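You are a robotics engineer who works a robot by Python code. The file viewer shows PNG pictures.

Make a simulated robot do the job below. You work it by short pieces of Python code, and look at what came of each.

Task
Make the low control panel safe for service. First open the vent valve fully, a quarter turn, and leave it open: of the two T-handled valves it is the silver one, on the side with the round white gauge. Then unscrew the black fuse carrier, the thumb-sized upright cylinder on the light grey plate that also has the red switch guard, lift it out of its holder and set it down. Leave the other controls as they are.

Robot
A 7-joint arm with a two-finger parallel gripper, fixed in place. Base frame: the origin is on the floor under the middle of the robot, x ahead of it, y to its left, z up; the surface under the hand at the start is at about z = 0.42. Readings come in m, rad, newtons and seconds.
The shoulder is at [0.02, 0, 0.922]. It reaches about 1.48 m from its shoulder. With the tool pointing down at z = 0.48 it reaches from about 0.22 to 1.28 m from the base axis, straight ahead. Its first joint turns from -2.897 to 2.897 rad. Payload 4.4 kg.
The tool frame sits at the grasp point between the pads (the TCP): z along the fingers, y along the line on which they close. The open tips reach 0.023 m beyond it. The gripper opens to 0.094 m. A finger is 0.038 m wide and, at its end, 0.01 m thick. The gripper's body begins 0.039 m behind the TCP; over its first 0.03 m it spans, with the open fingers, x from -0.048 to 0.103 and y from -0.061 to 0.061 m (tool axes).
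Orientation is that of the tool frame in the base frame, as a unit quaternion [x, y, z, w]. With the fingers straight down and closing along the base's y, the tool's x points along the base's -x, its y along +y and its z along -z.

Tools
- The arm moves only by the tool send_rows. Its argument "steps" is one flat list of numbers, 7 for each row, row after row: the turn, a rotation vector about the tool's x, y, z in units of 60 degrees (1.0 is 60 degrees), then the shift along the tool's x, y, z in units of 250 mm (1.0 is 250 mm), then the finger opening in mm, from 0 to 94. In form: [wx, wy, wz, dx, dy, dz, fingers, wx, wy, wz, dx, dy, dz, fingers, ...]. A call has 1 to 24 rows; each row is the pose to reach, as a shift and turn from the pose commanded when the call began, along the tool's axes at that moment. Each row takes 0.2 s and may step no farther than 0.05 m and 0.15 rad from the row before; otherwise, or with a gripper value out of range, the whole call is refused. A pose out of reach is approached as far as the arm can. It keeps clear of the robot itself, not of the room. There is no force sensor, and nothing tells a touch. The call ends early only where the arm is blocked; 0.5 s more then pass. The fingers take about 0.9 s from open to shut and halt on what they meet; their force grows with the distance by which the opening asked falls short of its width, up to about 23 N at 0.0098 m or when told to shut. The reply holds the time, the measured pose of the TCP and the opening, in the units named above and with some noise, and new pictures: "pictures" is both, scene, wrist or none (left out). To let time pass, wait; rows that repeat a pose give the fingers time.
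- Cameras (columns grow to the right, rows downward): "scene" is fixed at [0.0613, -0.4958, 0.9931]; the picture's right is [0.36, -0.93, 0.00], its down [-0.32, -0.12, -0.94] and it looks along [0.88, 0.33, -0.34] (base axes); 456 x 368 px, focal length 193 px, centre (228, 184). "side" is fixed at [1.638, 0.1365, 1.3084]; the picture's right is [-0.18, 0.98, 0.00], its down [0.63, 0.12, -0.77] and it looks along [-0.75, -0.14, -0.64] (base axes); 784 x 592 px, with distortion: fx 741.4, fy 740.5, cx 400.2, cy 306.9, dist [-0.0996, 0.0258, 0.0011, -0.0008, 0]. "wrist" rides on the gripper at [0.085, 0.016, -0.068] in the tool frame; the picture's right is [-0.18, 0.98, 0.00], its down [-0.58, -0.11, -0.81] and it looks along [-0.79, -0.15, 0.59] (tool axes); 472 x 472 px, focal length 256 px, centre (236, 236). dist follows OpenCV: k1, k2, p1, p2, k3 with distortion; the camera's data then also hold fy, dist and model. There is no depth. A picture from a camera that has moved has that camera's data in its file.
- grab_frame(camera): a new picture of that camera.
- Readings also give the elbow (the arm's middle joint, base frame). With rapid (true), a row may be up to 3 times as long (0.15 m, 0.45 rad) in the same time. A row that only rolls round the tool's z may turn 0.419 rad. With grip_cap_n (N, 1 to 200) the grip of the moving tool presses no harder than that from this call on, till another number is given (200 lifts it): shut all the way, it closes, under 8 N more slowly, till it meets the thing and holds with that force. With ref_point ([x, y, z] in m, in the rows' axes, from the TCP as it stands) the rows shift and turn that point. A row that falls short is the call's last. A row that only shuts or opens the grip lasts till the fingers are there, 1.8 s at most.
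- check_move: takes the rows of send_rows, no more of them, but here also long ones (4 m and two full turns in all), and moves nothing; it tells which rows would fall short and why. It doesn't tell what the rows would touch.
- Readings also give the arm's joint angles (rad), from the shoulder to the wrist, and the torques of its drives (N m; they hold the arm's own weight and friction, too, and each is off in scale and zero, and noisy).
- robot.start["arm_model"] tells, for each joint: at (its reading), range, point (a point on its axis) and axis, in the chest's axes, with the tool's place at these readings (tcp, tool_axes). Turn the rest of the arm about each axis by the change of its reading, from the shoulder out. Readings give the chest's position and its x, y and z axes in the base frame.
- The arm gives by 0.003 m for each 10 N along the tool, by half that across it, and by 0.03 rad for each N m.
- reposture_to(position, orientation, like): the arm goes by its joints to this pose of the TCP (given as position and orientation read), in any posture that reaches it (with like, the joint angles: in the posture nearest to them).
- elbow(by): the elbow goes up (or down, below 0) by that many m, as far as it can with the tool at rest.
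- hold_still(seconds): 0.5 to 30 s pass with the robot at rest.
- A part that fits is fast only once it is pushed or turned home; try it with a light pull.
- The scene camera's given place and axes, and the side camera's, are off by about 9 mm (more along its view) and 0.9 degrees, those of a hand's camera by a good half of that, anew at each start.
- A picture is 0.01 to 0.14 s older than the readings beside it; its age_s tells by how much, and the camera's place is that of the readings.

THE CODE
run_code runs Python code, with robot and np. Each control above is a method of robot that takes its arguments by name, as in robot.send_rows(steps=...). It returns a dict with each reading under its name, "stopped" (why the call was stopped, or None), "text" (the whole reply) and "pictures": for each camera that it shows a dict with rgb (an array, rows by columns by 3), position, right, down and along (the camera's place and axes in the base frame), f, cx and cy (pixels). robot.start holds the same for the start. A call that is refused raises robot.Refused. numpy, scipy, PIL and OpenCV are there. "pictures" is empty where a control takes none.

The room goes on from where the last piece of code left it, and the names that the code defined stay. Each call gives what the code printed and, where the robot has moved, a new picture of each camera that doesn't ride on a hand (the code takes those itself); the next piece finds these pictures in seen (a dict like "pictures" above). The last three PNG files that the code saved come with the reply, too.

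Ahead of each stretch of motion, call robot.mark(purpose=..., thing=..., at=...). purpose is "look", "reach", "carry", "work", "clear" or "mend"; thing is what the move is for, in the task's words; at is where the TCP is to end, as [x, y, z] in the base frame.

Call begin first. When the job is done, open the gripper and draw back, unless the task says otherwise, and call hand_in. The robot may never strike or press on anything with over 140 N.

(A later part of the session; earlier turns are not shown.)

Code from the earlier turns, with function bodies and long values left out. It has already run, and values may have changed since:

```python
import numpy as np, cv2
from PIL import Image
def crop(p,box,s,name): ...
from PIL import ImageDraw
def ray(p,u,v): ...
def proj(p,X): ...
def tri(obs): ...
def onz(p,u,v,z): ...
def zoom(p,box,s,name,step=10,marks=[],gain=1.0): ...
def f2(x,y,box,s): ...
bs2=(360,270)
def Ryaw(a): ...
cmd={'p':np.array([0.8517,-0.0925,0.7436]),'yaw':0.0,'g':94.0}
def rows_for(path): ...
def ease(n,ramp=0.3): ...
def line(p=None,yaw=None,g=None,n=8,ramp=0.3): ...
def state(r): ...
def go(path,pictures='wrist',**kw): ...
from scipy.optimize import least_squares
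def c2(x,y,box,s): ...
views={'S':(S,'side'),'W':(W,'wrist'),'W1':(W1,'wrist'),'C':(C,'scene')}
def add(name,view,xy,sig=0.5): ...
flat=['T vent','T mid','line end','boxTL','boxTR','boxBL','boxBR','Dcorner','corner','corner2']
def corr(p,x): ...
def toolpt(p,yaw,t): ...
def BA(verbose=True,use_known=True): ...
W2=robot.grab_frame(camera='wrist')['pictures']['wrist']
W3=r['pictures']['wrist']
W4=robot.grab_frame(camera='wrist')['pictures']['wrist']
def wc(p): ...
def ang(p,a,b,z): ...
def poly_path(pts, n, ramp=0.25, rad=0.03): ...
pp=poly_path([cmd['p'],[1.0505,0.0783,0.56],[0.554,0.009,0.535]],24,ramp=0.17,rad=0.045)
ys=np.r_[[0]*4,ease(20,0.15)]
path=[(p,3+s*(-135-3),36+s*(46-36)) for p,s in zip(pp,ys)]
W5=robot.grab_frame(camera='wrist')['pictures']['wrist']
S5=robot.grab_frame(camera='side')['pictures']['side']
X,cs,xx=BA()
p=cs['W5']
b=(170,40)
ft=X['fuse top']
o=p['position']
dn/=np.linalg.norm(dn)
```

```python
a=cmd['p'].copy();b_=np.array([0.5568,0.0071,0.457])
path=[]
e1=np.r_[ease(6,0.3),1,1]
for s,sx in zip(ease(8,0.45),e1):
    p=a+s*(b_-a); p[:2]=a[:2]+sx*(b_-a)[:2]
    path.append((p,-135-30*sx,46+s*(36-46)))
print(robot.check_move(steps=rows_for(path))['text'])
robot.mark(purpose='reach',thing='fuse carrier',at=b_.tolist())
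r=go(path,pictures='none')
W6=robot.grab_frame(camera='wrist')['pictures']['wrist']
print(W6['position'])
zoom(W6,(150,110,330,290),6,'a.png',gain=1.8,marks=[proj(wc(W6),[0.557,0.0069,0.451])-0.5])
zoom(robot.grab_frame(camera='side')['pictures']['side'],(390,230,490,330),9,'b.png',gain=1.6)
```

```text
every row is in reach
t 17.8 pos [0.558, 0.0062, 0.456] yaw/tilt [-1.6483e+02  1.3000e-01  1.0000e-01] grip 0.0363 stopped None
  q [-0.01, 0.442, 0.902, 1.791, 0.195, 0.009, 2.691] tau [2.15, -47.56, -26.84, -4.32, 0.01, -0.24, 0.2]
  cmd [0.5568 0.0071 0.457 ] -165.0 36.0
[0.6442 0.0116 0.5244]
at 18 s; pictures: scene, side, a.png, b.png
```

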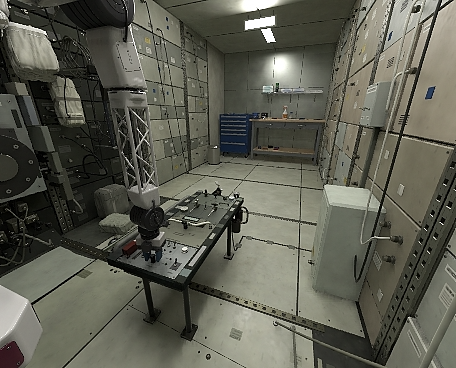

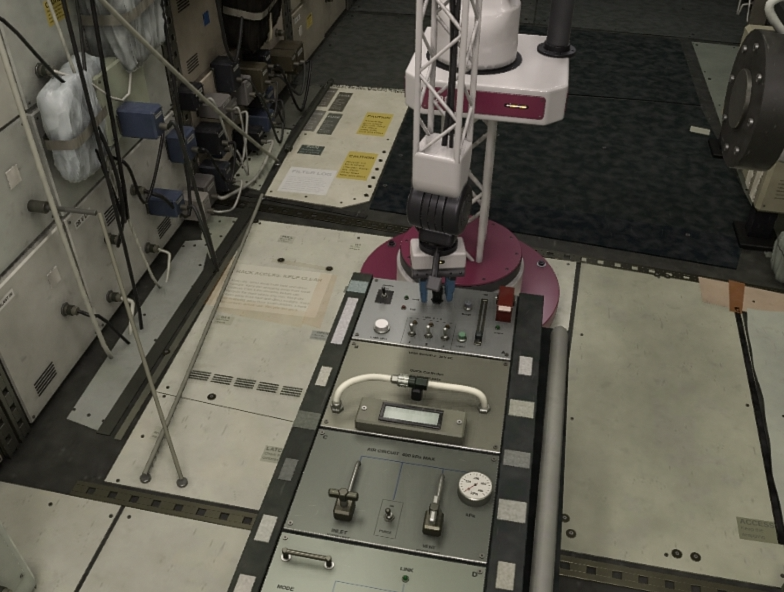

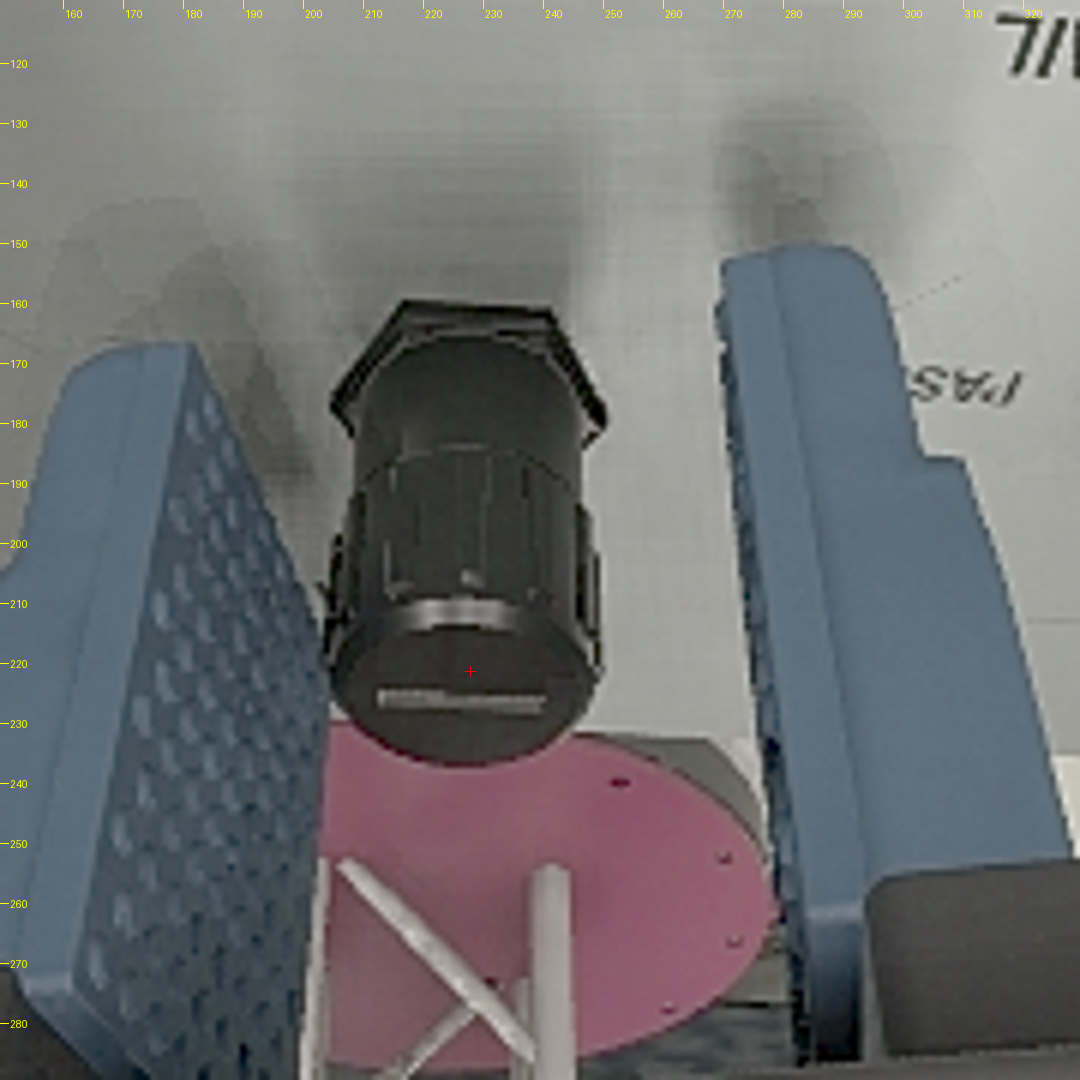

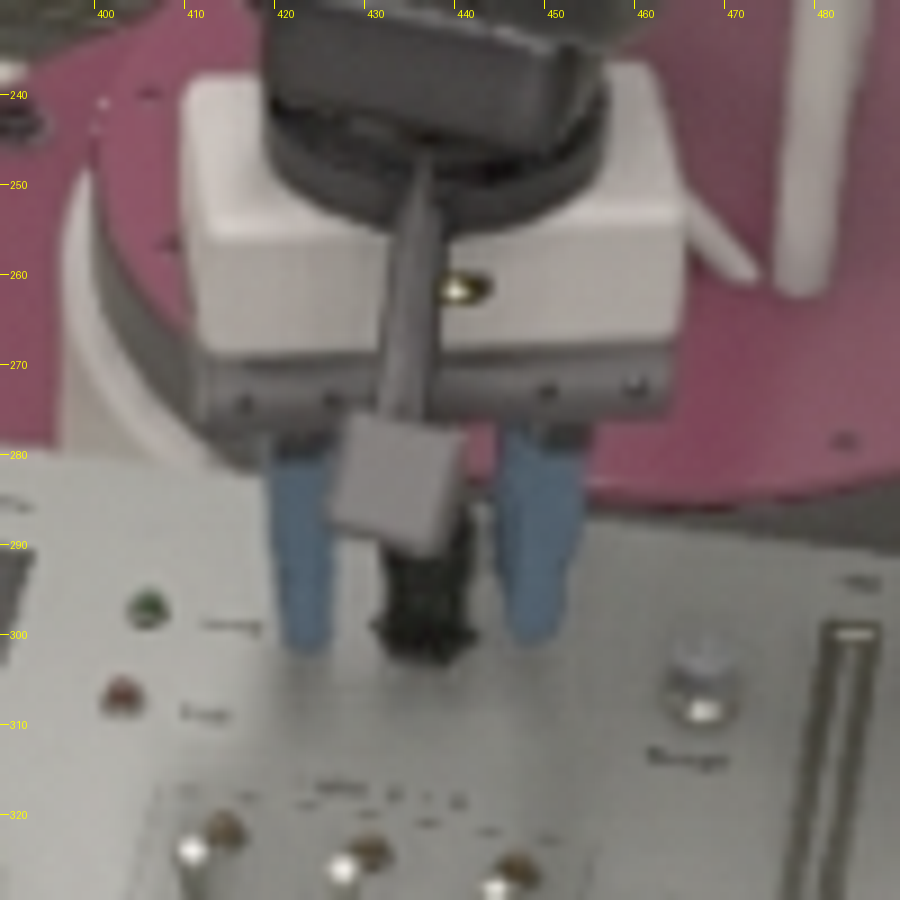

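```python
views['W6']=(W6,'wrist');b=(150,110)
add('fuse top','W6',c2(462,700,b,6),0.5)
add('hexA','W6',c2(402,300,b,6),0.6);add('hexB','W6',c2(551,308,b,6),0.6);add('hexC','W6',c2(331,404,b,6),0.8);add('hexD','W6',c2(606,415,b,6),0.8)
b=(170,40)
add('hexA','W5',c2(529,294,b,8),0.6);add('hexB','W5',c2(648,381,b,8),0.6);add('hexC','W5',c2(400,362,b,8),0.6)
flat+=['hexA','hexB','hexC','hexD']
X,cs,xx=BA(verbose=False)
print(xx[:6],xx[18])
for k in ['fuse top','hexA','hexB','hexC','hexD']: print(k,np.round(X[k],4))
print('hex centre',(X['hexC']+X['hexD'])/2)
# carrier in tool frame from wrist picture alone
def tool_of(p):
    Mt=np.array([[-0.18,0.98,0],[-0.58,-0.11,-0.81],[-0.79,-0.15,0.59]])
    return None
w=wc(W6)
for z in (0.450,0.452,0.454): print(z,onz(w,227.0,226.7,z))
for i,v in enumerate(views): print(v,np.round(xx[19+6*i:25+6*i],4))
print('TCP from cam',W6['position']-Ryaw(-164.83).apply([0.085,0.016,-0.068]))
print('TCP from cam W5',W5['position']-Ryaw(-134.82).apply([0.085,0.016,-0.068]))
p=cs['W6'];ft=X['fuse top'];dn=(p['position']-ft)[:2];dn/=np.linalg.norm(dn)
for rad in (0.009,0.0095):
    print(rad,[ (z,np.round((proj(p,[*(ft[:2]+rad*dn),z])-(150,110))*6).tolist()) for z in (0.42,0.424,0.428,0.432,0.436,0.44,0.45)])
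```

```text
[-0.00892581  0.00355561 -0.00288001  0.00078243 -0.00262055  0.00248222] 0.42069181452866344
fuse top [0.5563 0.0073 0.4521]
hexA [0.5667 0.0133 0.4207]
hexB [0.5669 0.0015 0.4207]
hexC [0.5562 0.019  0.4208]
hexD [ 0.5563 -0.0043  0.4207]
hex centre [0.5562671  0.00738772 0.42076123]
0.45 [0.55234509 0.00731854 0.45      ]
0.452 [0.55492806 0.00741649 0.452     ]
0.454 [0.55751104 0.00751444 0.454     ]
S [ 0.  0. -0. -0.  0. -0.]
W [-0.0003  0.0001  0.0006  0.0001  0.      0.0001]
W1 [-0.0005  0.0002 -0.0007 -0.0004  0.0003  0.0001]
C [ 0.  0.  0. -0. -0.  0.]
W2 [ 0.0001  0.0006  0.      0.0002 -0.0002 -0.    ]
W5 [-0.0006 -0.0011 -0.0005 -0.0006  0.0002  0.0001]
W4 [ 0.0007  0.0002 -0.0001  0.0002 -0.0002 -0.0002]
W3 [-0.0008 -0.      0.0003  0.0002  0.0003  0.    ]
W6 [ 0.0009  0.0002  0.0001  0.0002 -0.0007 -0.0001]
TCP from cam [0.557975   0.00479933 0.4564    ]
TCP from cam W5 [0.55613585 0.00648551 0.5348    ]
0.009 [(0.42, [473.0, 313.0]), (0.424, [472.0, 346.0]), (0.428, [471.0, 380.0]), (0.432, [470.0, 416.0]), (0.436, [469.0, 453.0]), (0.44, [468.0, 491.0]), (0.45, [465.0, 595.0])]
0.0095 [(0.42, [473.0, 308.0]), (0.424, [472.0, 341.0]), (0.428, [471.0, 375.0]), (0.432, [470.0, 411.0]), (0.436, [469.0, 448.0]), (0.44, [468.0, 486.0]), (0.45, [465.0, 590.0])]
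at 18 s; pictures: none, as the robot has not moved
```

```python
pf=np.array([0.5557,0.0087,0.4603])
robot.mark(purpose='reach',thing='fuse carrier',at=pf.tolist())
path=[(cmd['p']+0.6*(pf-cmd['p']),-165,32),(pf,-165,27),(pf,-165,0)]
r=go(path,pictures='none')
W7=robot.grab_frame(camera='wrist')['pictures']['wrist']
robot.mark(purpose='work',thing='fuse carrier',at=pf.tolist())
r=go(line(yaw=-65,n=7,ramp=0.3),pictures='none')
W8=robot.grab_frame(camera='wrist')['pictures']['wrist']
def pair(ps,name,box=(180,130,290,260),s=6,gain=1.9):
    ims=[]
    for p in ps:
        zoom(p,box,s,'_t.png',gain=gain);ims.append(np.array(Image.open('_t.png')))
    import os;os.remove('_t.png')
    Image.fromarray(np.hstack(ims)).save(name)
pair([W7,W8],'a.png')
```

```text
t 19.0 pos [0.5567, 0.0081, 0.4607] yaw/tilt [-1.6483e+02  1.3000e-01  1.0000e-01] grip 0.0181 stopped None
  q [-0.016, 0.433, 0.902, 1.798, 0.199, 0.009, 2.693] tau [3.67, -46.68, -27.39, -4.15, 0.1, -0.53, 0.17]
  cmd [0.5557 0.0087 0.4603] -165.0 0.0
t 20.8 pos [0.5552, 0.0086, 0.4607] yaw/tilt [-6.509e+01  1.000e-01  6.000e-02] grip 0.0181 stopped None
  q [-0.016, 0.597, 0.649, 1.96, -0.026, -0.063, 1.178] tau [5.42, -49.08, -24.15, -3.04, -1.17, -0.46, 1.05]
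  cmd [0.5557 0.0087 0.4603] -65.0 0.0
at 21 s; pictures: scene, side, a.png
```

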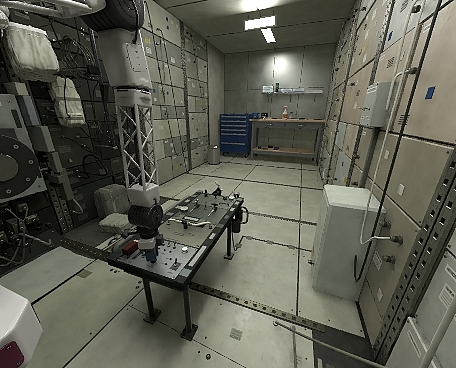

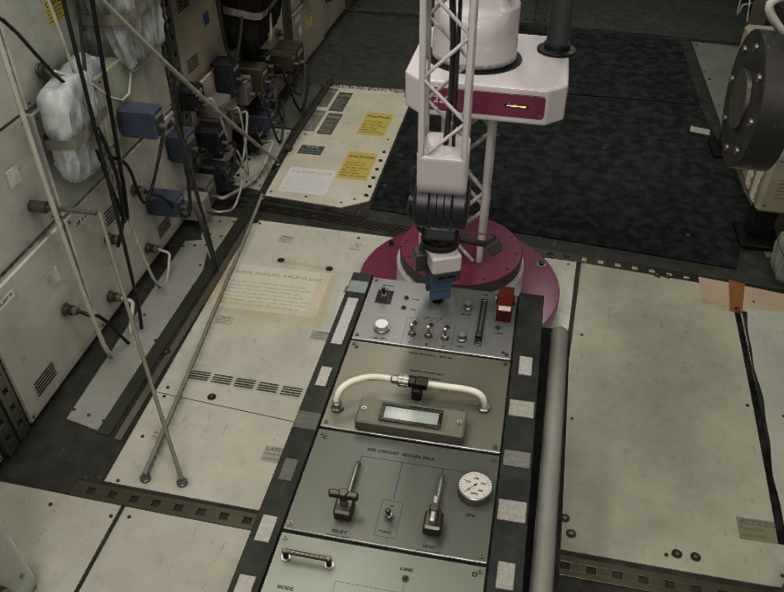

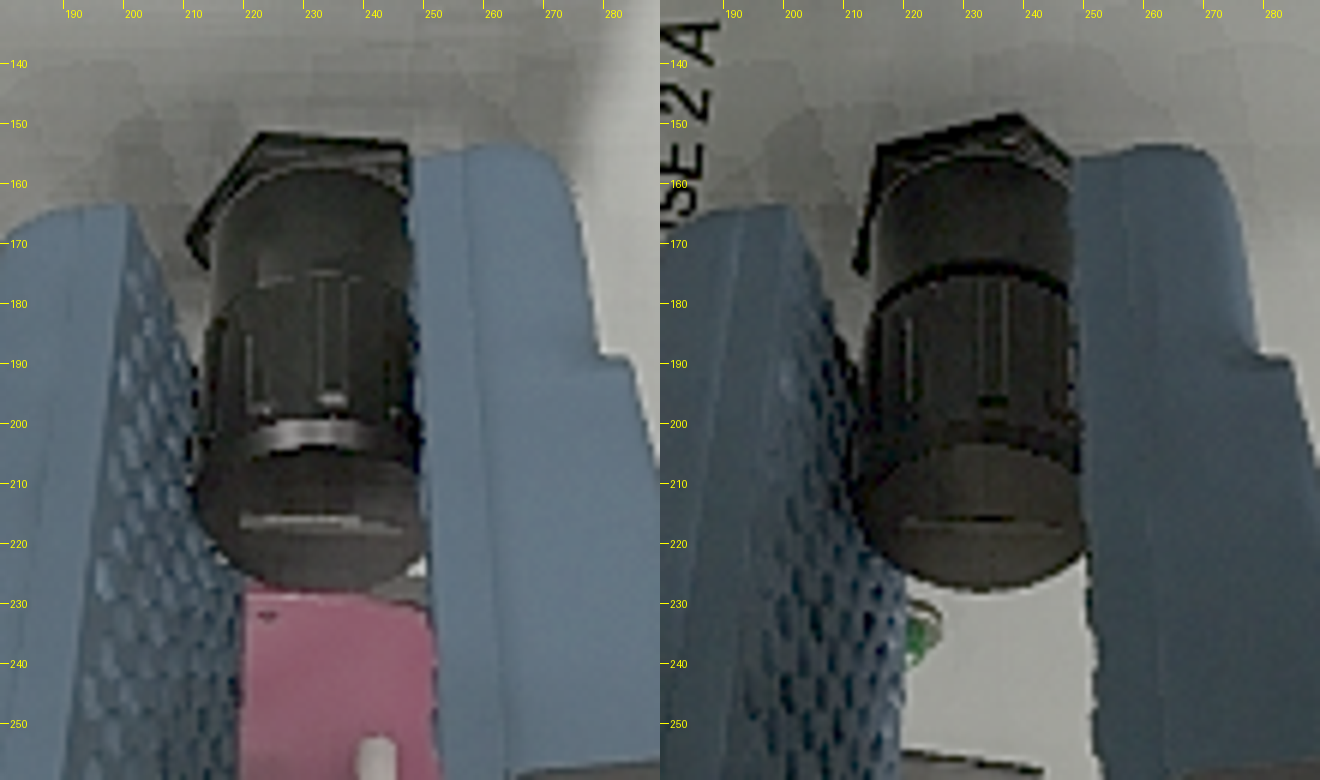

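```python
r=go(line(p=pf+[0.0003,-0.0004,0.0036],yaw=50,n=8,ramp=0.3),pictures='none')
W9=robot.grab_frame(camera='wrist')['pictures']['wrist']
print(W7['position'],W8['position'],W9['position'])
pair([W8,W9],'a.png')
```

```text
t 22.7 pos [0.5553, 0.007, 0.4631] yaw/tilt [ 5.005e+01 -5.000e-02 -1.000e-01] grip 0.0181 stopped None
  q [-0.012, 0.632, 0.585, 1.998, -0.003, -0.075, -0.857] tau [1.95, -50.71, -23.48, -2.35, -0.01, -0.22, 0.47]
  cmd [0.556  0.0083 0.4639] 50.0 0.0
[0.6428 0.0143 0.5294] [0.5337 0.0927 0.5292] [ 0.4896 -0.0488  0.5308]
at 23 s; pictures: scene, side, a.png
```

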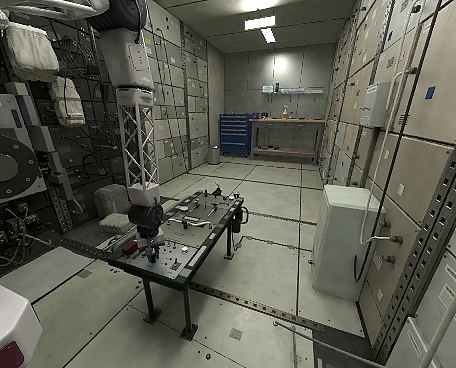

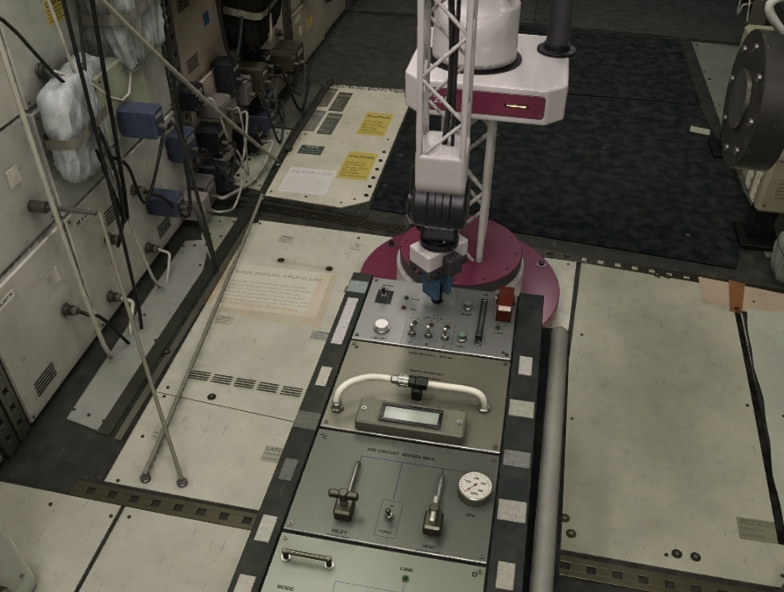

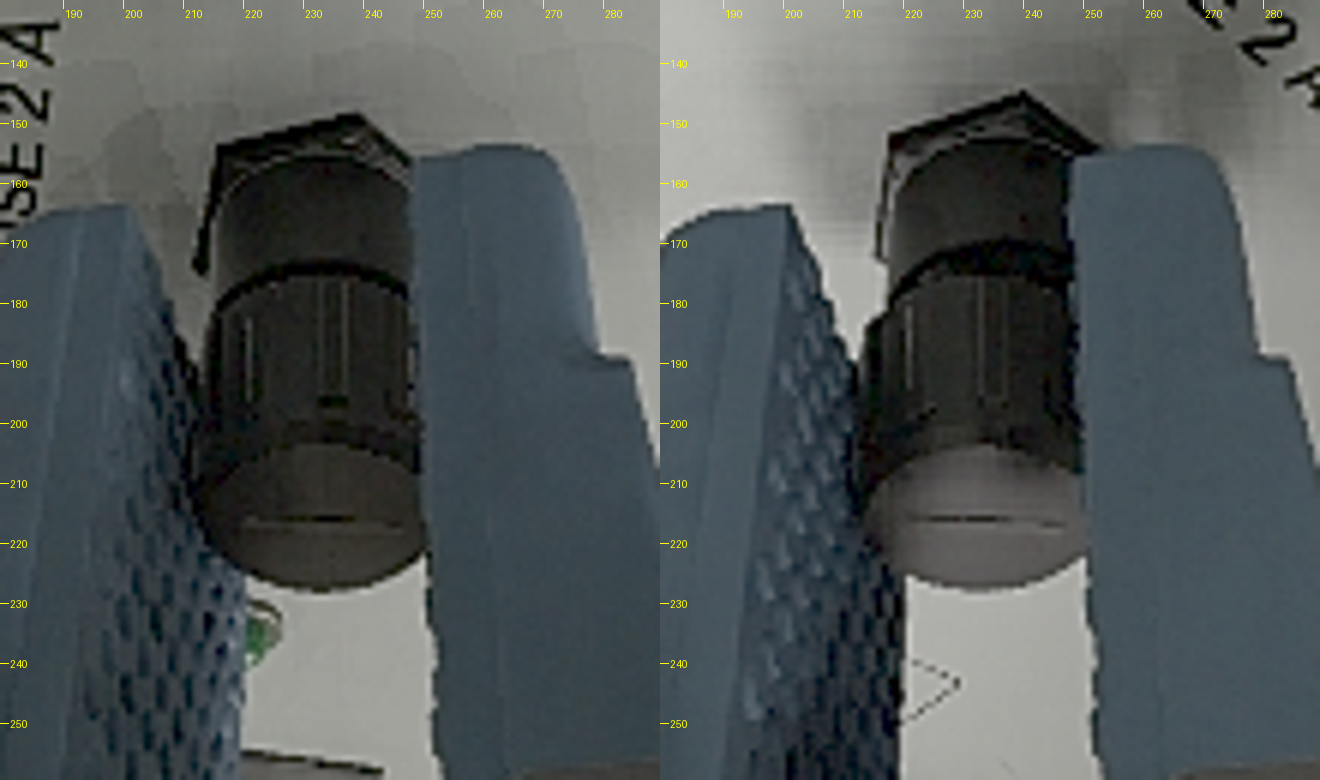

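```python
robot.mark(purpose='carry',thing='fuse carrier',at=[0.5556,0.0092,0.469])
r=go(line(p=[0.5556,0.0092,0.469],n=3,ramp=0.3),pictures='none')
W10=robot.grab_frame(camera='wrist')['pictures']['wrist']
print(W10['position'])
pair([W9,W10],'a.png',box=(180,120,290,250),gain=2.2)
```

```text
t 23.7 pos [0.5546, 0.0072, 0.4682] yaw/tilt [ 5.005e+01 -5.000e-02 -1.000e-01] grip 0.0181 stopped None
  q [-0.014, 0.639, 0.56, 2.019, 0.0, -0.077, -0.857] tau [2.84, -50.59, -23.66, -2.36, -0.05, -0.1, 0.27]
  cmd [0.5556 0.0092 0.469 ] 50.0 0.0
[ 0.4875 -0.0483  0.5359]
at 24 s; pictures: scene, side, a.png
```

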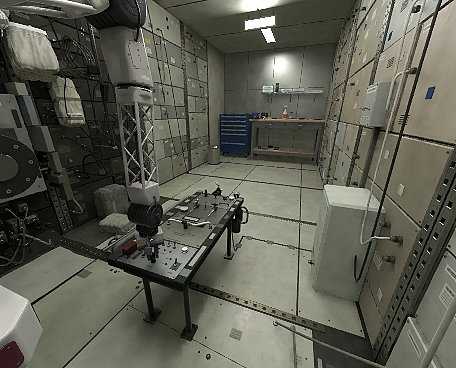

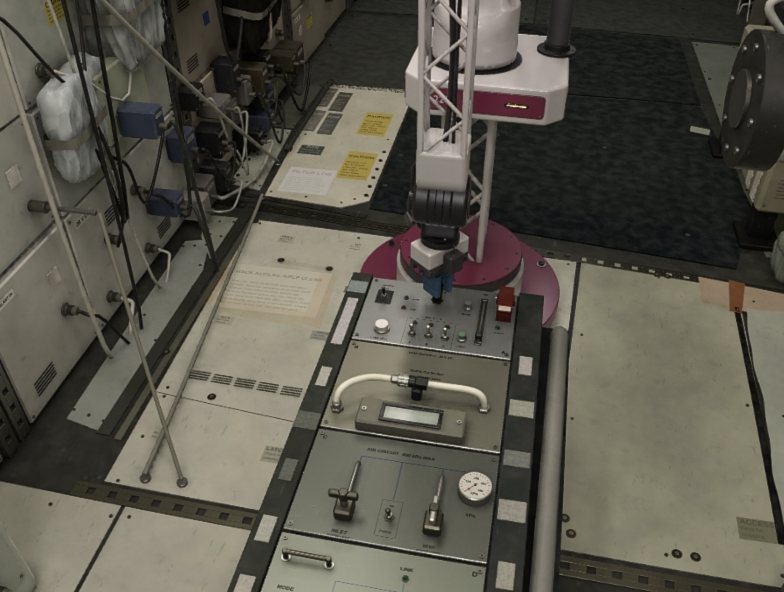

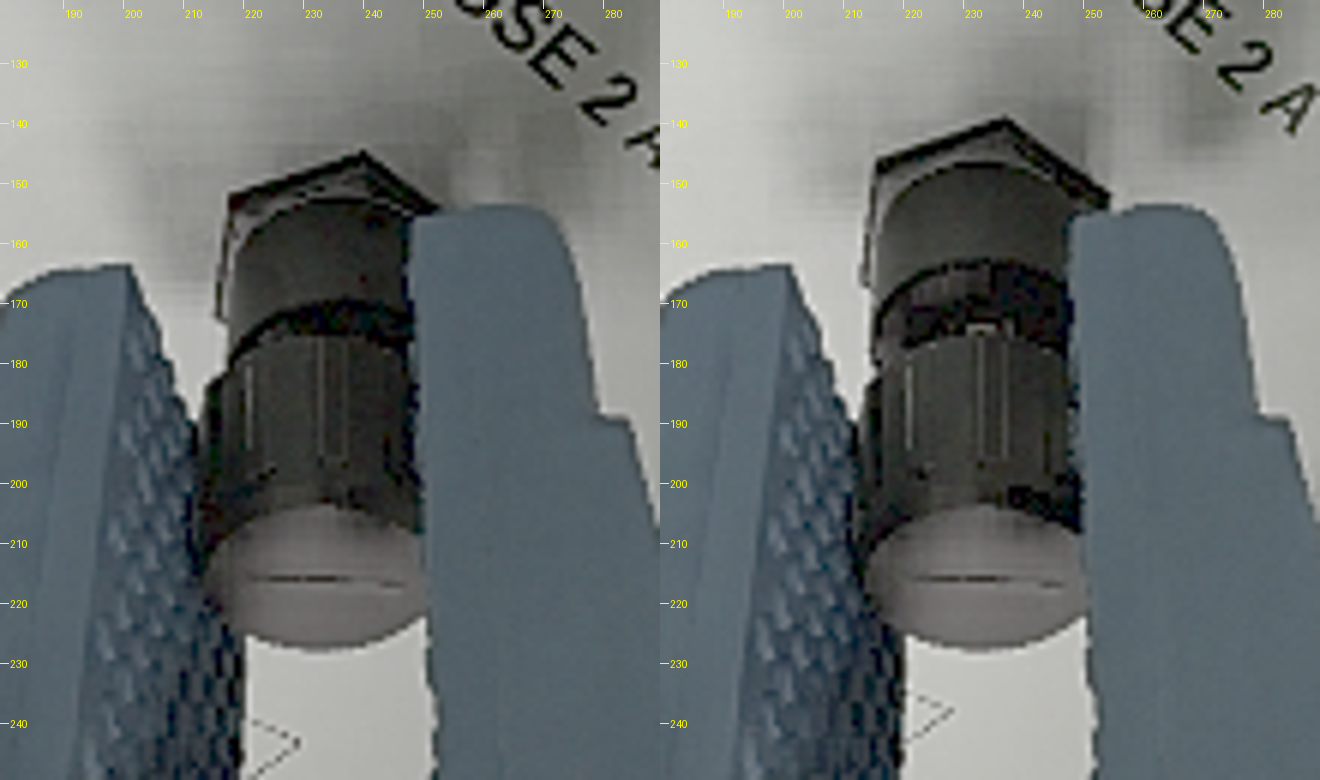

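```python
robot.mark(purpose='carry',thing='fuse carrier',at=[0.5558,0.0092,0.52])
r=go(line(p=[0.5558,0.0092,0.52],n=6,ramp=0.4),pictures='none')
W11=robot.grab_frame(camera='wrist')['pictures']['wrist']
S11=robot.grab_frame(camera='side')['pictures']['side']
C11=robot.grab_frame(camera='scene')['pictures']['scene']
zoom(W11,(160,70,310,250),6,'a.png',gain=1.8)
zoom(S11,(405,245,470,315),14,'b.png',gain=1.6)
zoom(C11,(125,215,180,275),16,'c.png',gain=1.6)
```

```text
t 25.2 pos [0.5561, 0.0066, 0.521] yaw/tilt [ 5.005e+01 -5.000e-02 -1.000e-01] grip 0.0181 stopped None
  q [-0.012, 0.555, 0.538, 2.072, -0.007, -0.023, -0.853] tau [2.74, -47.76, -24.66, -3.61, 0.06, -0.07, 0.22]
  cmd [0.5558 0.0092 0.52  ] 50.0 0.0
at 25 s; pictures: scene, side, a.png, b.png, c.png
```

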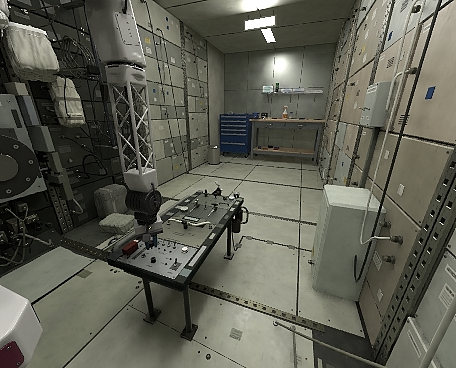

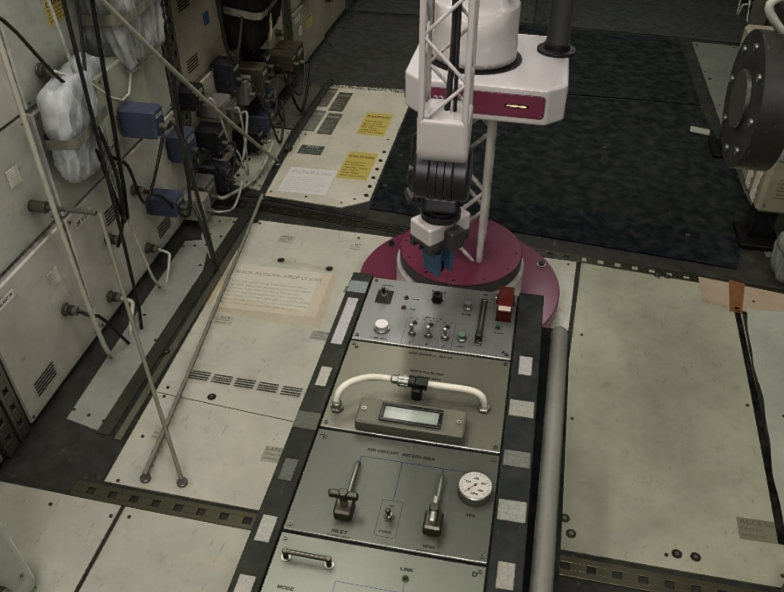

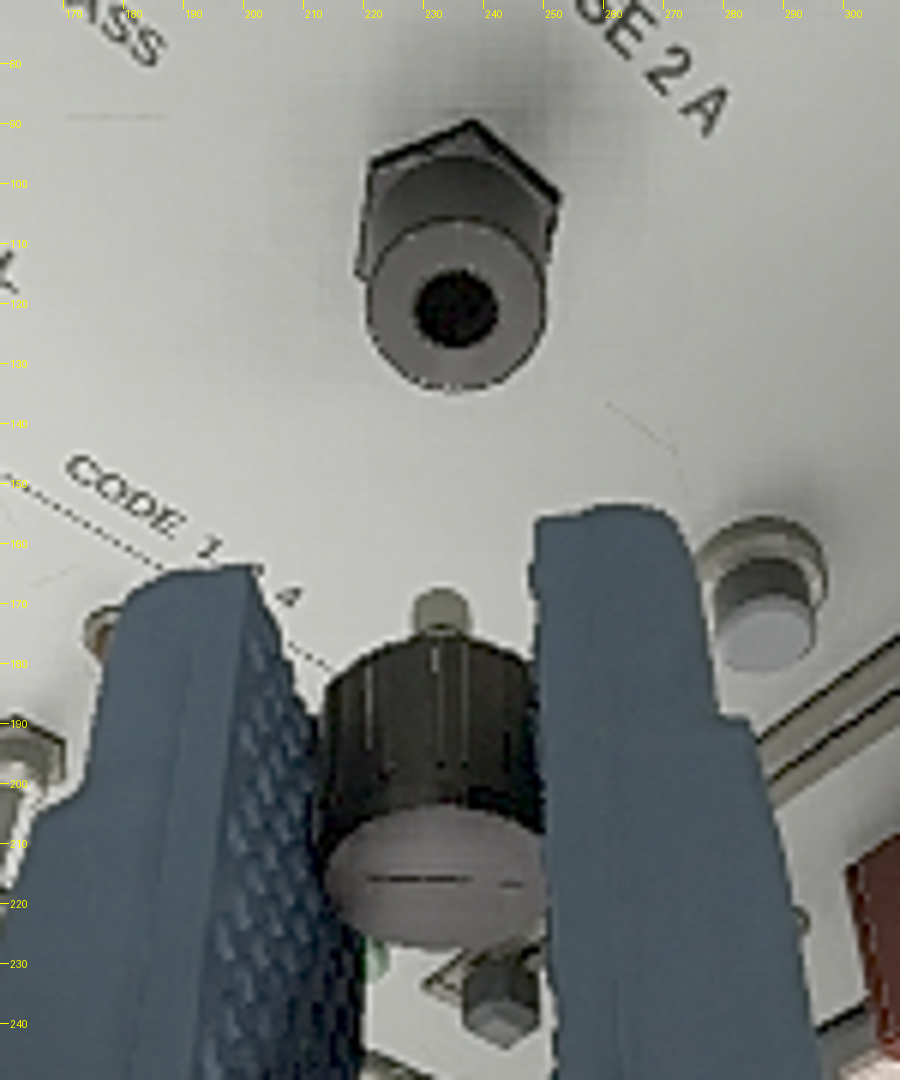

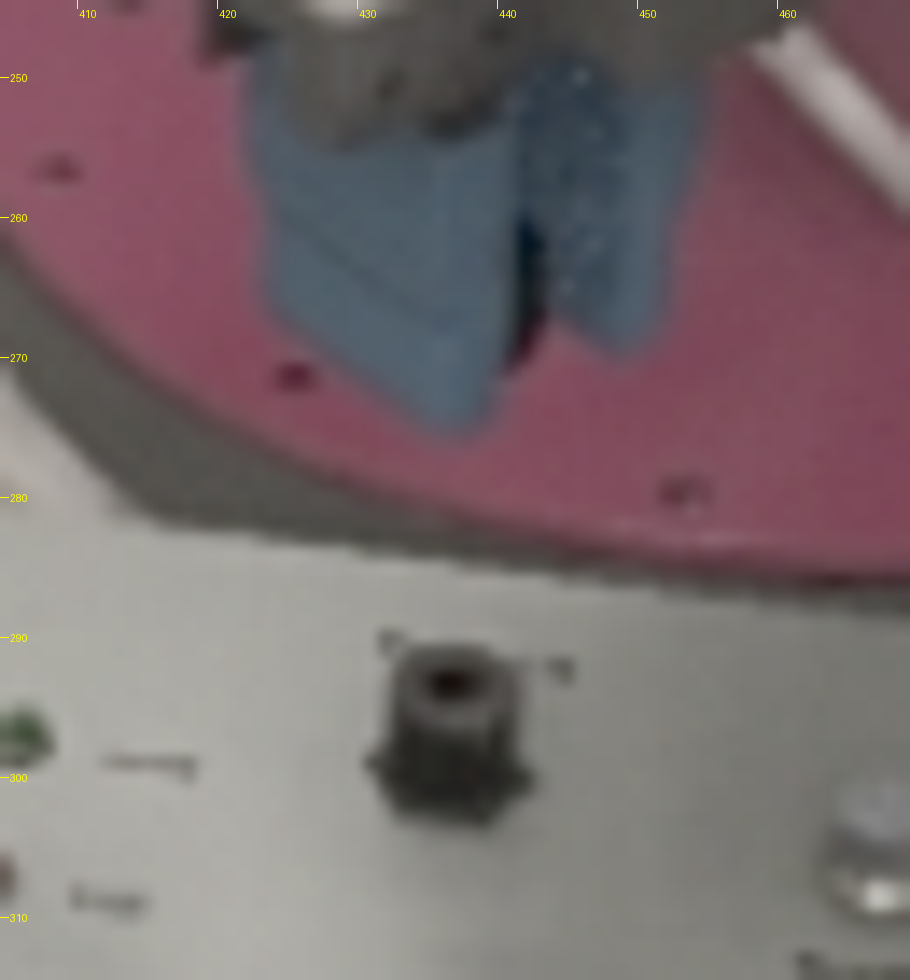

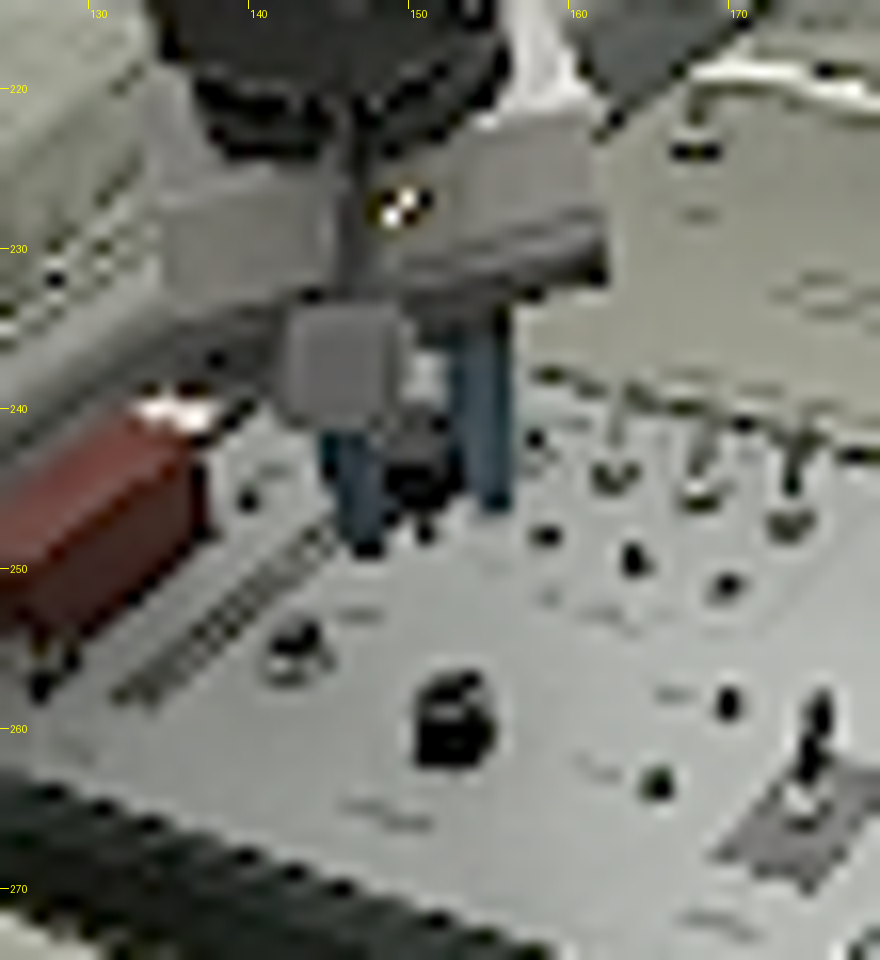

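```python
# in-hand geometry, in the holder frame of W7 (carrier seated, same place in the picture)
p=wc(W7);o=p['position']
top=onz(p,233.2,216.6,0.452);print('top in W7',top)
dn=(o-top)[:2];dn/=np.linalg.norm(dn)
print('stub radius', 9.6/255.9*0.135/2)
for z in (0.426,0.424,0.422,0.420,0.418): print(z,proj(p,[*(top[:2]+0.0025*dn),z]))
print('holder top',[ (z,onz(wc(W11),160+457/6,70+309/6,z).round(4)) for z in (0.433,0.435,0.437)])
print('connector',tri([(cs['S'],*c2(592,482,(270,260),4)),(cs['C'],*c2(287,503,(160,180),12))]))
# top view of the panel from the side camera
xs=np.arange(0.48,0.95,0.0005);ys=np.arange(-0.19,0.22,0.0005)
G=np.stack(np.meshgrid(xs,ys,indexing='ij'),-1).reshape(-1,2)
q=cs['S'];M=np.array([q['right'],q['down'],q['along']])
uv,_=cv2.projectPoints((np.c_[G,np.full(len(G),0.4205)]-q['position'])@M.T,np.zeros(3),np.zeros(3),np.array([[q['f'],0,q['cx']],[0,q['fy'],q['cy']],[0,0,1]]),np.array(q['dist'],float))
uv=uv.reshape(len(xs),len(ys),2).astype(np.float32)-0.5
im=Image.fromarray(cv2.remap(S11['rgb'],uv[...,0],uv[...,1],cv2.INTER_CUBIC));d=ImageDraw.Draw(im)
for x in np.arange(0.5,0.95,0.05): d.text((2,(x-0.48)/0.0005-5),'%.2f'%x,fill=(255,255,0))
for y in np.arange(-0.15,0.22,0.05): d.text(((y+0.19)/0.0005-10,2),'%.2f'%y,fill=(255,255,0))
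im.save('a.png')
zoom(W11,(215,155,255,190),24,'b.png',gain=1.5)
```

```text
top in W7 [0.55480926 0.00771212 0.452     ]
stub radius 0.0025322391559202814
0.426 [233.71446502 173.3158201 ]
0.424 [233.74607774 170.65610458]
0.422 [233.77712182 168.04423103]
0.42 [233.80761247 165.47892011]
0.418 [233.83756435 162.9589377 ]
holder top [(0.433, array([0.5576, 0.0074, 0.433 ])), (0.435, array([0.5567, 0.0066, 0.435 ])), (0.437, array([0.5558, 0.0059, 0.437 ]))]
connector (array([0.81021071, 0.01672936, 0.46125063]), [0.0026, 0.0026])
at 25 s; pictures: a.png, b.png
```

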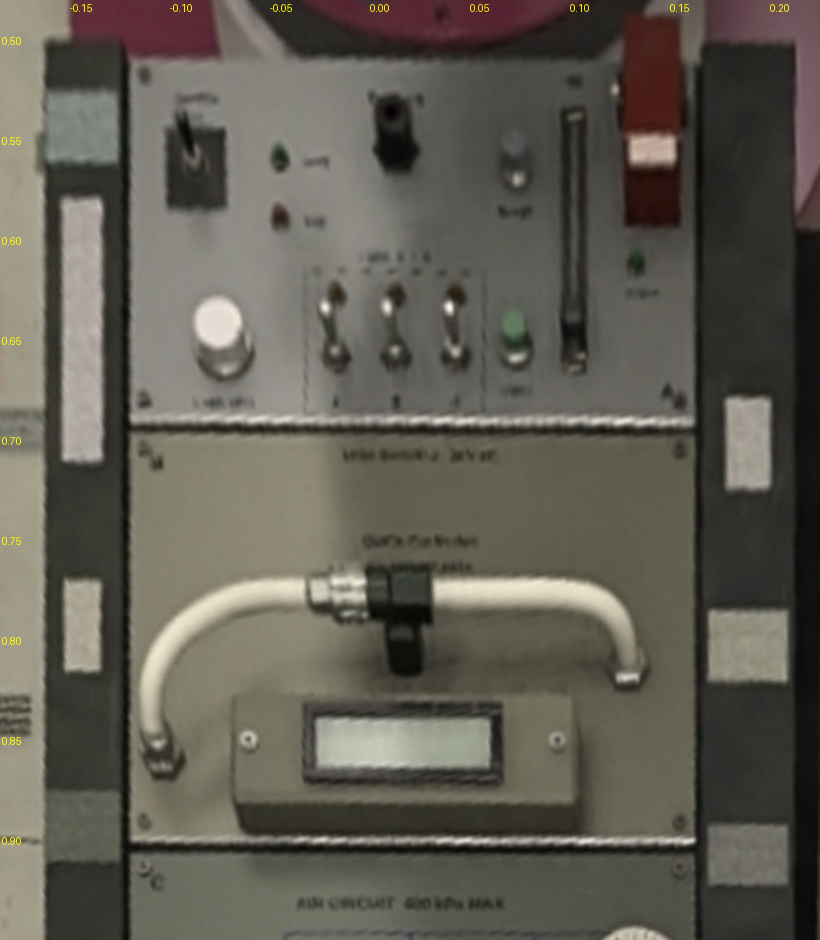

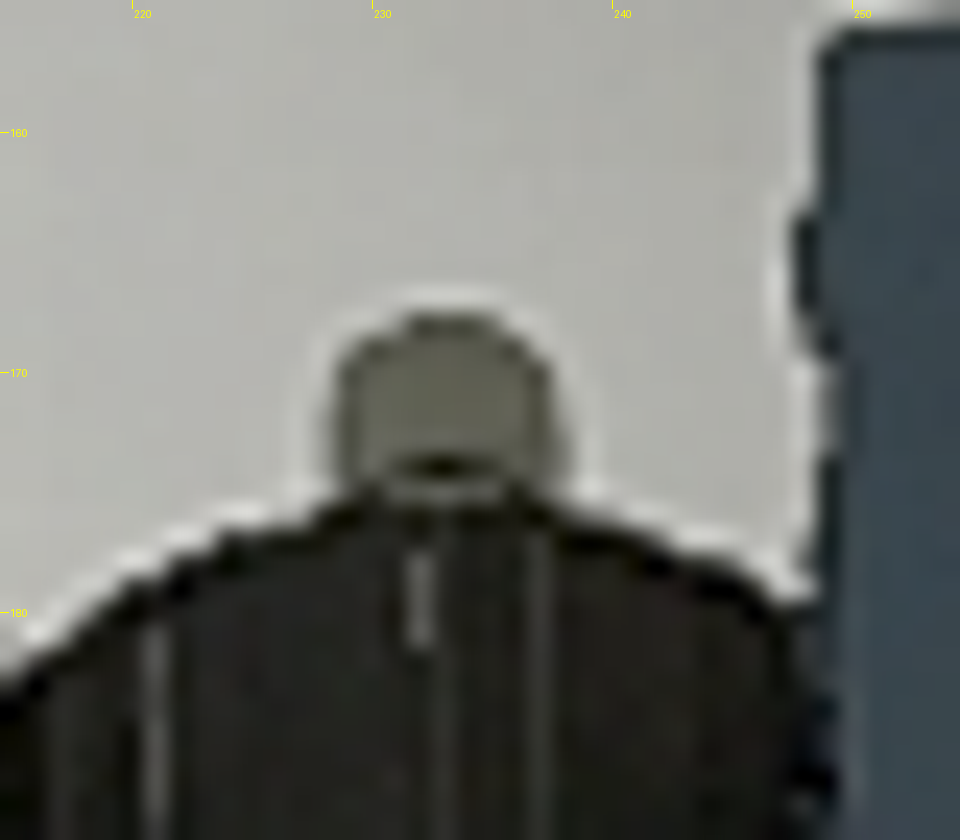

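```python
p=wc(W7)
dA=onz(p,223.5,152,0.4207)-X['hexA'];dB=onz(p,247.8,154.2,0.4207)-X['hexB'];print(dA,dB)
ax=X['fuse top'][:2]+(dA+dB)[:2]/2
for z in (0.424,0.422,0.421,0.420): print(z,proj(p,[*(ax+0.0025*dn),z]))
goal=np.array([0.738,0.015,0.4635])
pp=poly_path([cmd['p'],[0.738,0.015,0.52],goal],13,ramp=0.35,rad=0.05)
ys=np.r_[ease(10,0.3),1,1,1]
path=[(p_,50+s*(5-50),0) for p_,s in zip(pp,ys)]
print(robot.check_move(steps=rows_for(path))['text'])
robot.mark(purpose='carry',thing='fuse carrier',at=[0.738,0.015,0.459])
r=go(path,pictures='none')
W12=robot.grab_frame(camera='wrist')['pictures']['wrist']
S12=robot.grab_frame(camera='side')['pictures']['side']
print(W12['position'])
zoom(W12,(110,0,360,250),4,'a.png',gain=1.3,step=20)
zoom(S12,(390,320,460,390),14,'b.png',gain=1.6)
```

```text
[-1.18575828e-03  2.04861299e-04  2.56454537e-05] [-1.64150837e-03  1.48997915e-04  2.56874071e-05]
0.424 [234.2890105  170.50454961]
0.422 [234.31518749 167.89244815]
0.421 [234.3281001  166.60394874]
0.42 [234.34089753 165.32694151]
every row is in reach
t 28.4 pos [0.7398, 0.0147, 0.4639] yaw/tilt [ 5.16 -0.23  0.01] grip 0.0181 stopped None
  q [-0.019, 1.002, -0.028, 2.042, -0.003, 0.124, -0.068] tau [1.94, -62.35, -26.51, -7.0, 0.13, -0.36, 0.24]
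  cmd [0.738  0.015  0.4635] 5.0 0.0
[0.6518 0.021  0.5314]
at 28 s; pictures: scene, side, a.png, b.png
```

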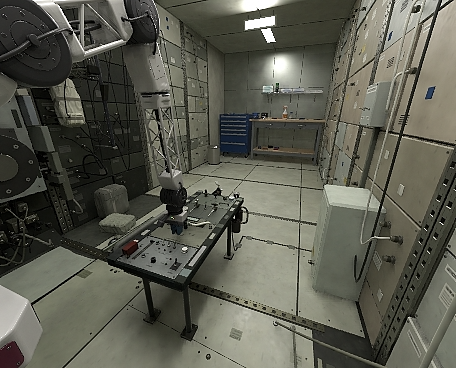

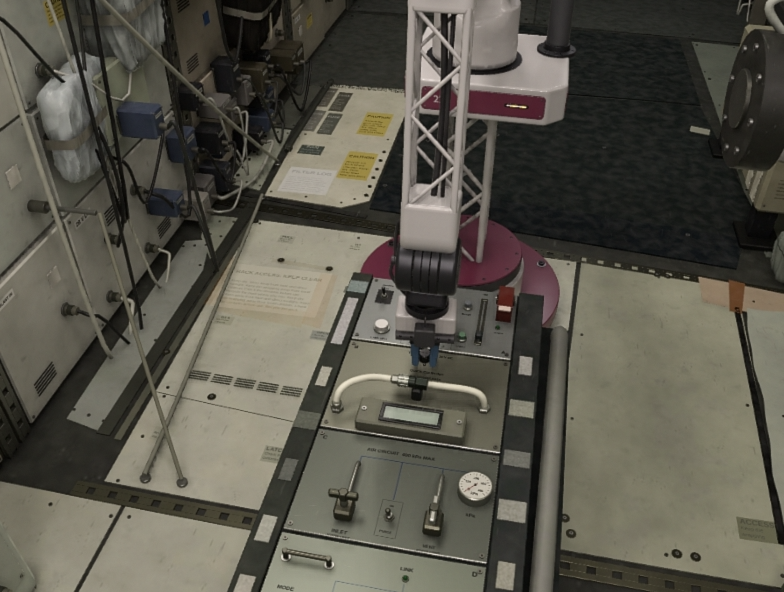

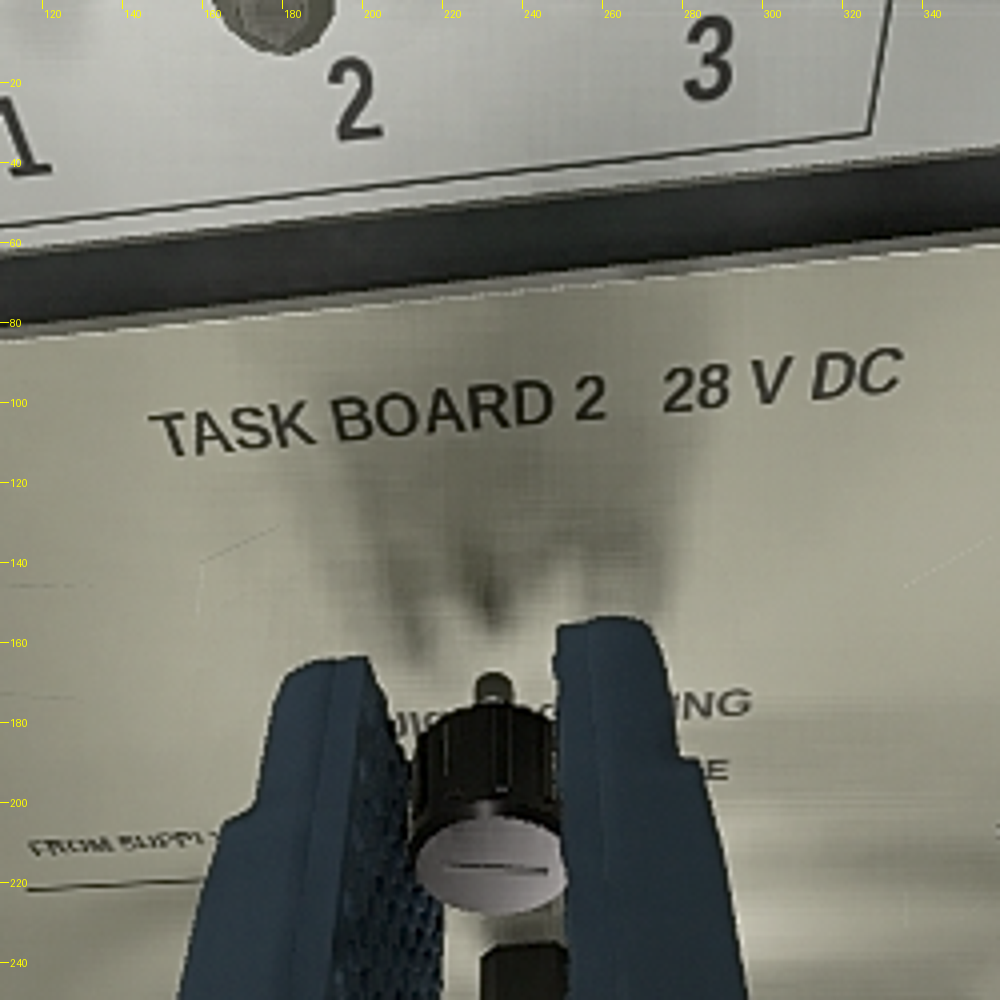

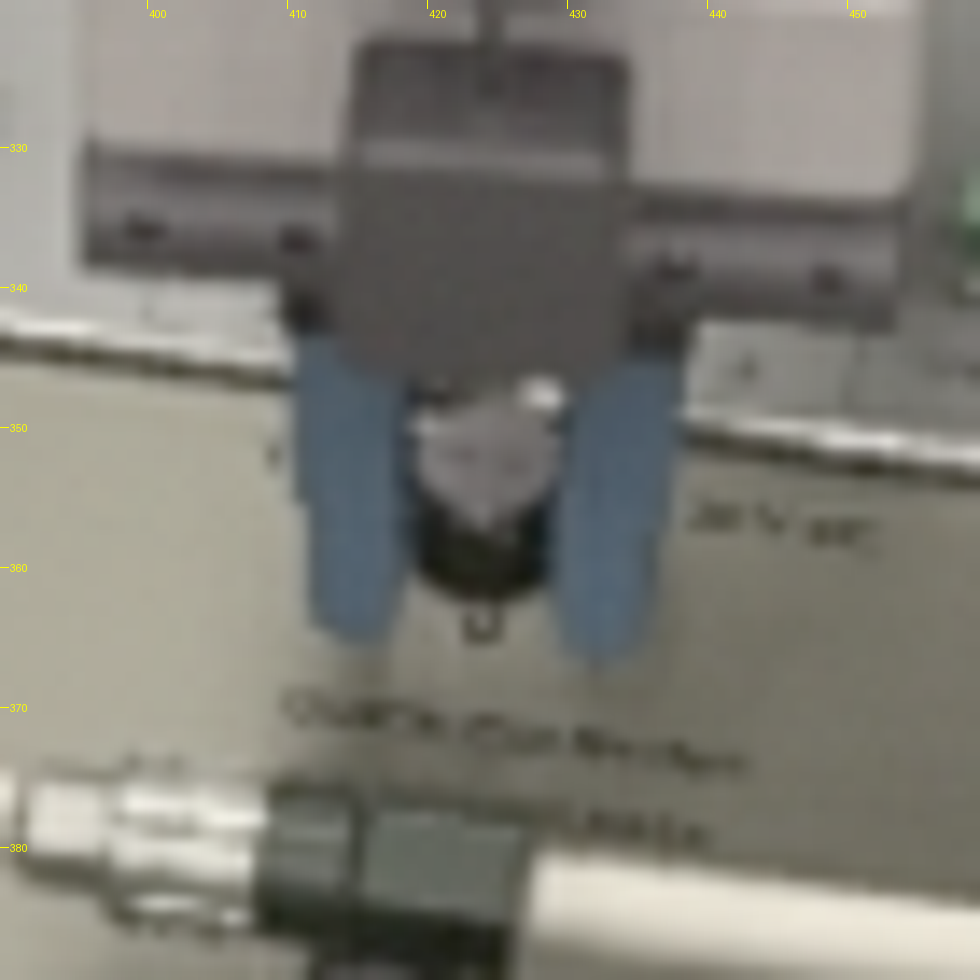

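```python
r=go(line(p=[0.738,0.015,0.4578],n=4,ramp=0.4),pictures='none')
W13=robot.grab_frame(camera='wrist')['pictures']['wrist']
print(W13['position'])
pair([W12,W13],'a.png',box=(180,90,290,240),gain=1.5)
def shift(a,b,box,m=14):
    A=cv2.cvtColor(a['rgb'],cv2.COLOR_RGB2GRAY).astype(np.float32);B=cv2.cvtColor(b['rgb'],cv2.COLOR_RGB2GRAY).astype(np.float32)
    x0,y0,x1,y1=box;s=6
    T=cv2.resize(A[y0:y1,x0:x1],None,fx=s,fy=s,interpolation=cv2.INTER_CUBIC);I=cv2.resize(B[y0-m:y1+m,x0-m:x1+m],None,fx=s,fy=s,interpolation=cv2.INTER_CUBIC)
    c=cv2.matchTemplate(I,T,cv2.TM_CCOEFF_NORMED);_,mx,_,l=cv2.minMaxLoc(c)
    return np.array(l)/s-m,mx
def cam_move(a,b):
    boxes=[(145,100,190,118),(215,90,265,110),(275,86,335,106),(186,16,210,38),(276,15,298,30),(116,205,160,224)]
    wa=wc(a);D=[]
    for bx in boxes:
        c=np.array([(bx[0]+bx[2])/2,(bx[1]+bx[3])/2]);sft,mx=shift(a,b,bx)
        if mx>0.8: D.append((onz(wa,*c,0.4207),c+sft))
    f=lambda t: np.concatenate([proj(wa,Xp-t)-uv for Xp,uv in D])
    s=least_squares(f,np.zeros(3),x_scale=1e-3);return s.x.round(5),len(D),np.abs(s.fun).max().round(2)
print('hand moved',cam_move(W12,W13),'carrier in pads',shift(W12,W13,(216,165,246,228),4))
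```

```text
t 29.6 pos [0.7381, 0.0148, 0.457] yaw/tilt [ 5.16 -0.23  0.01] grip 0.0181 stopped None
  q [-0.019, 1.011, -0.024, 2.037, -0.003, 0.119, -0.068] tau [2.46, -63.92, -26.61, -7.07, 0.04, -0.31, 0.28]
  cmd [0.738  0.015  0.4578] 5.0 0.0
[0.6524 0.0218 0.5257]
hand moved (array([-0.00077, -0.00021, -0.00624]), 5, np.float64(0.12)) carrier in pads (array([0., 0.]), 0.9211994409561157)
at 30 s; pictures: scene, side, a.png
```

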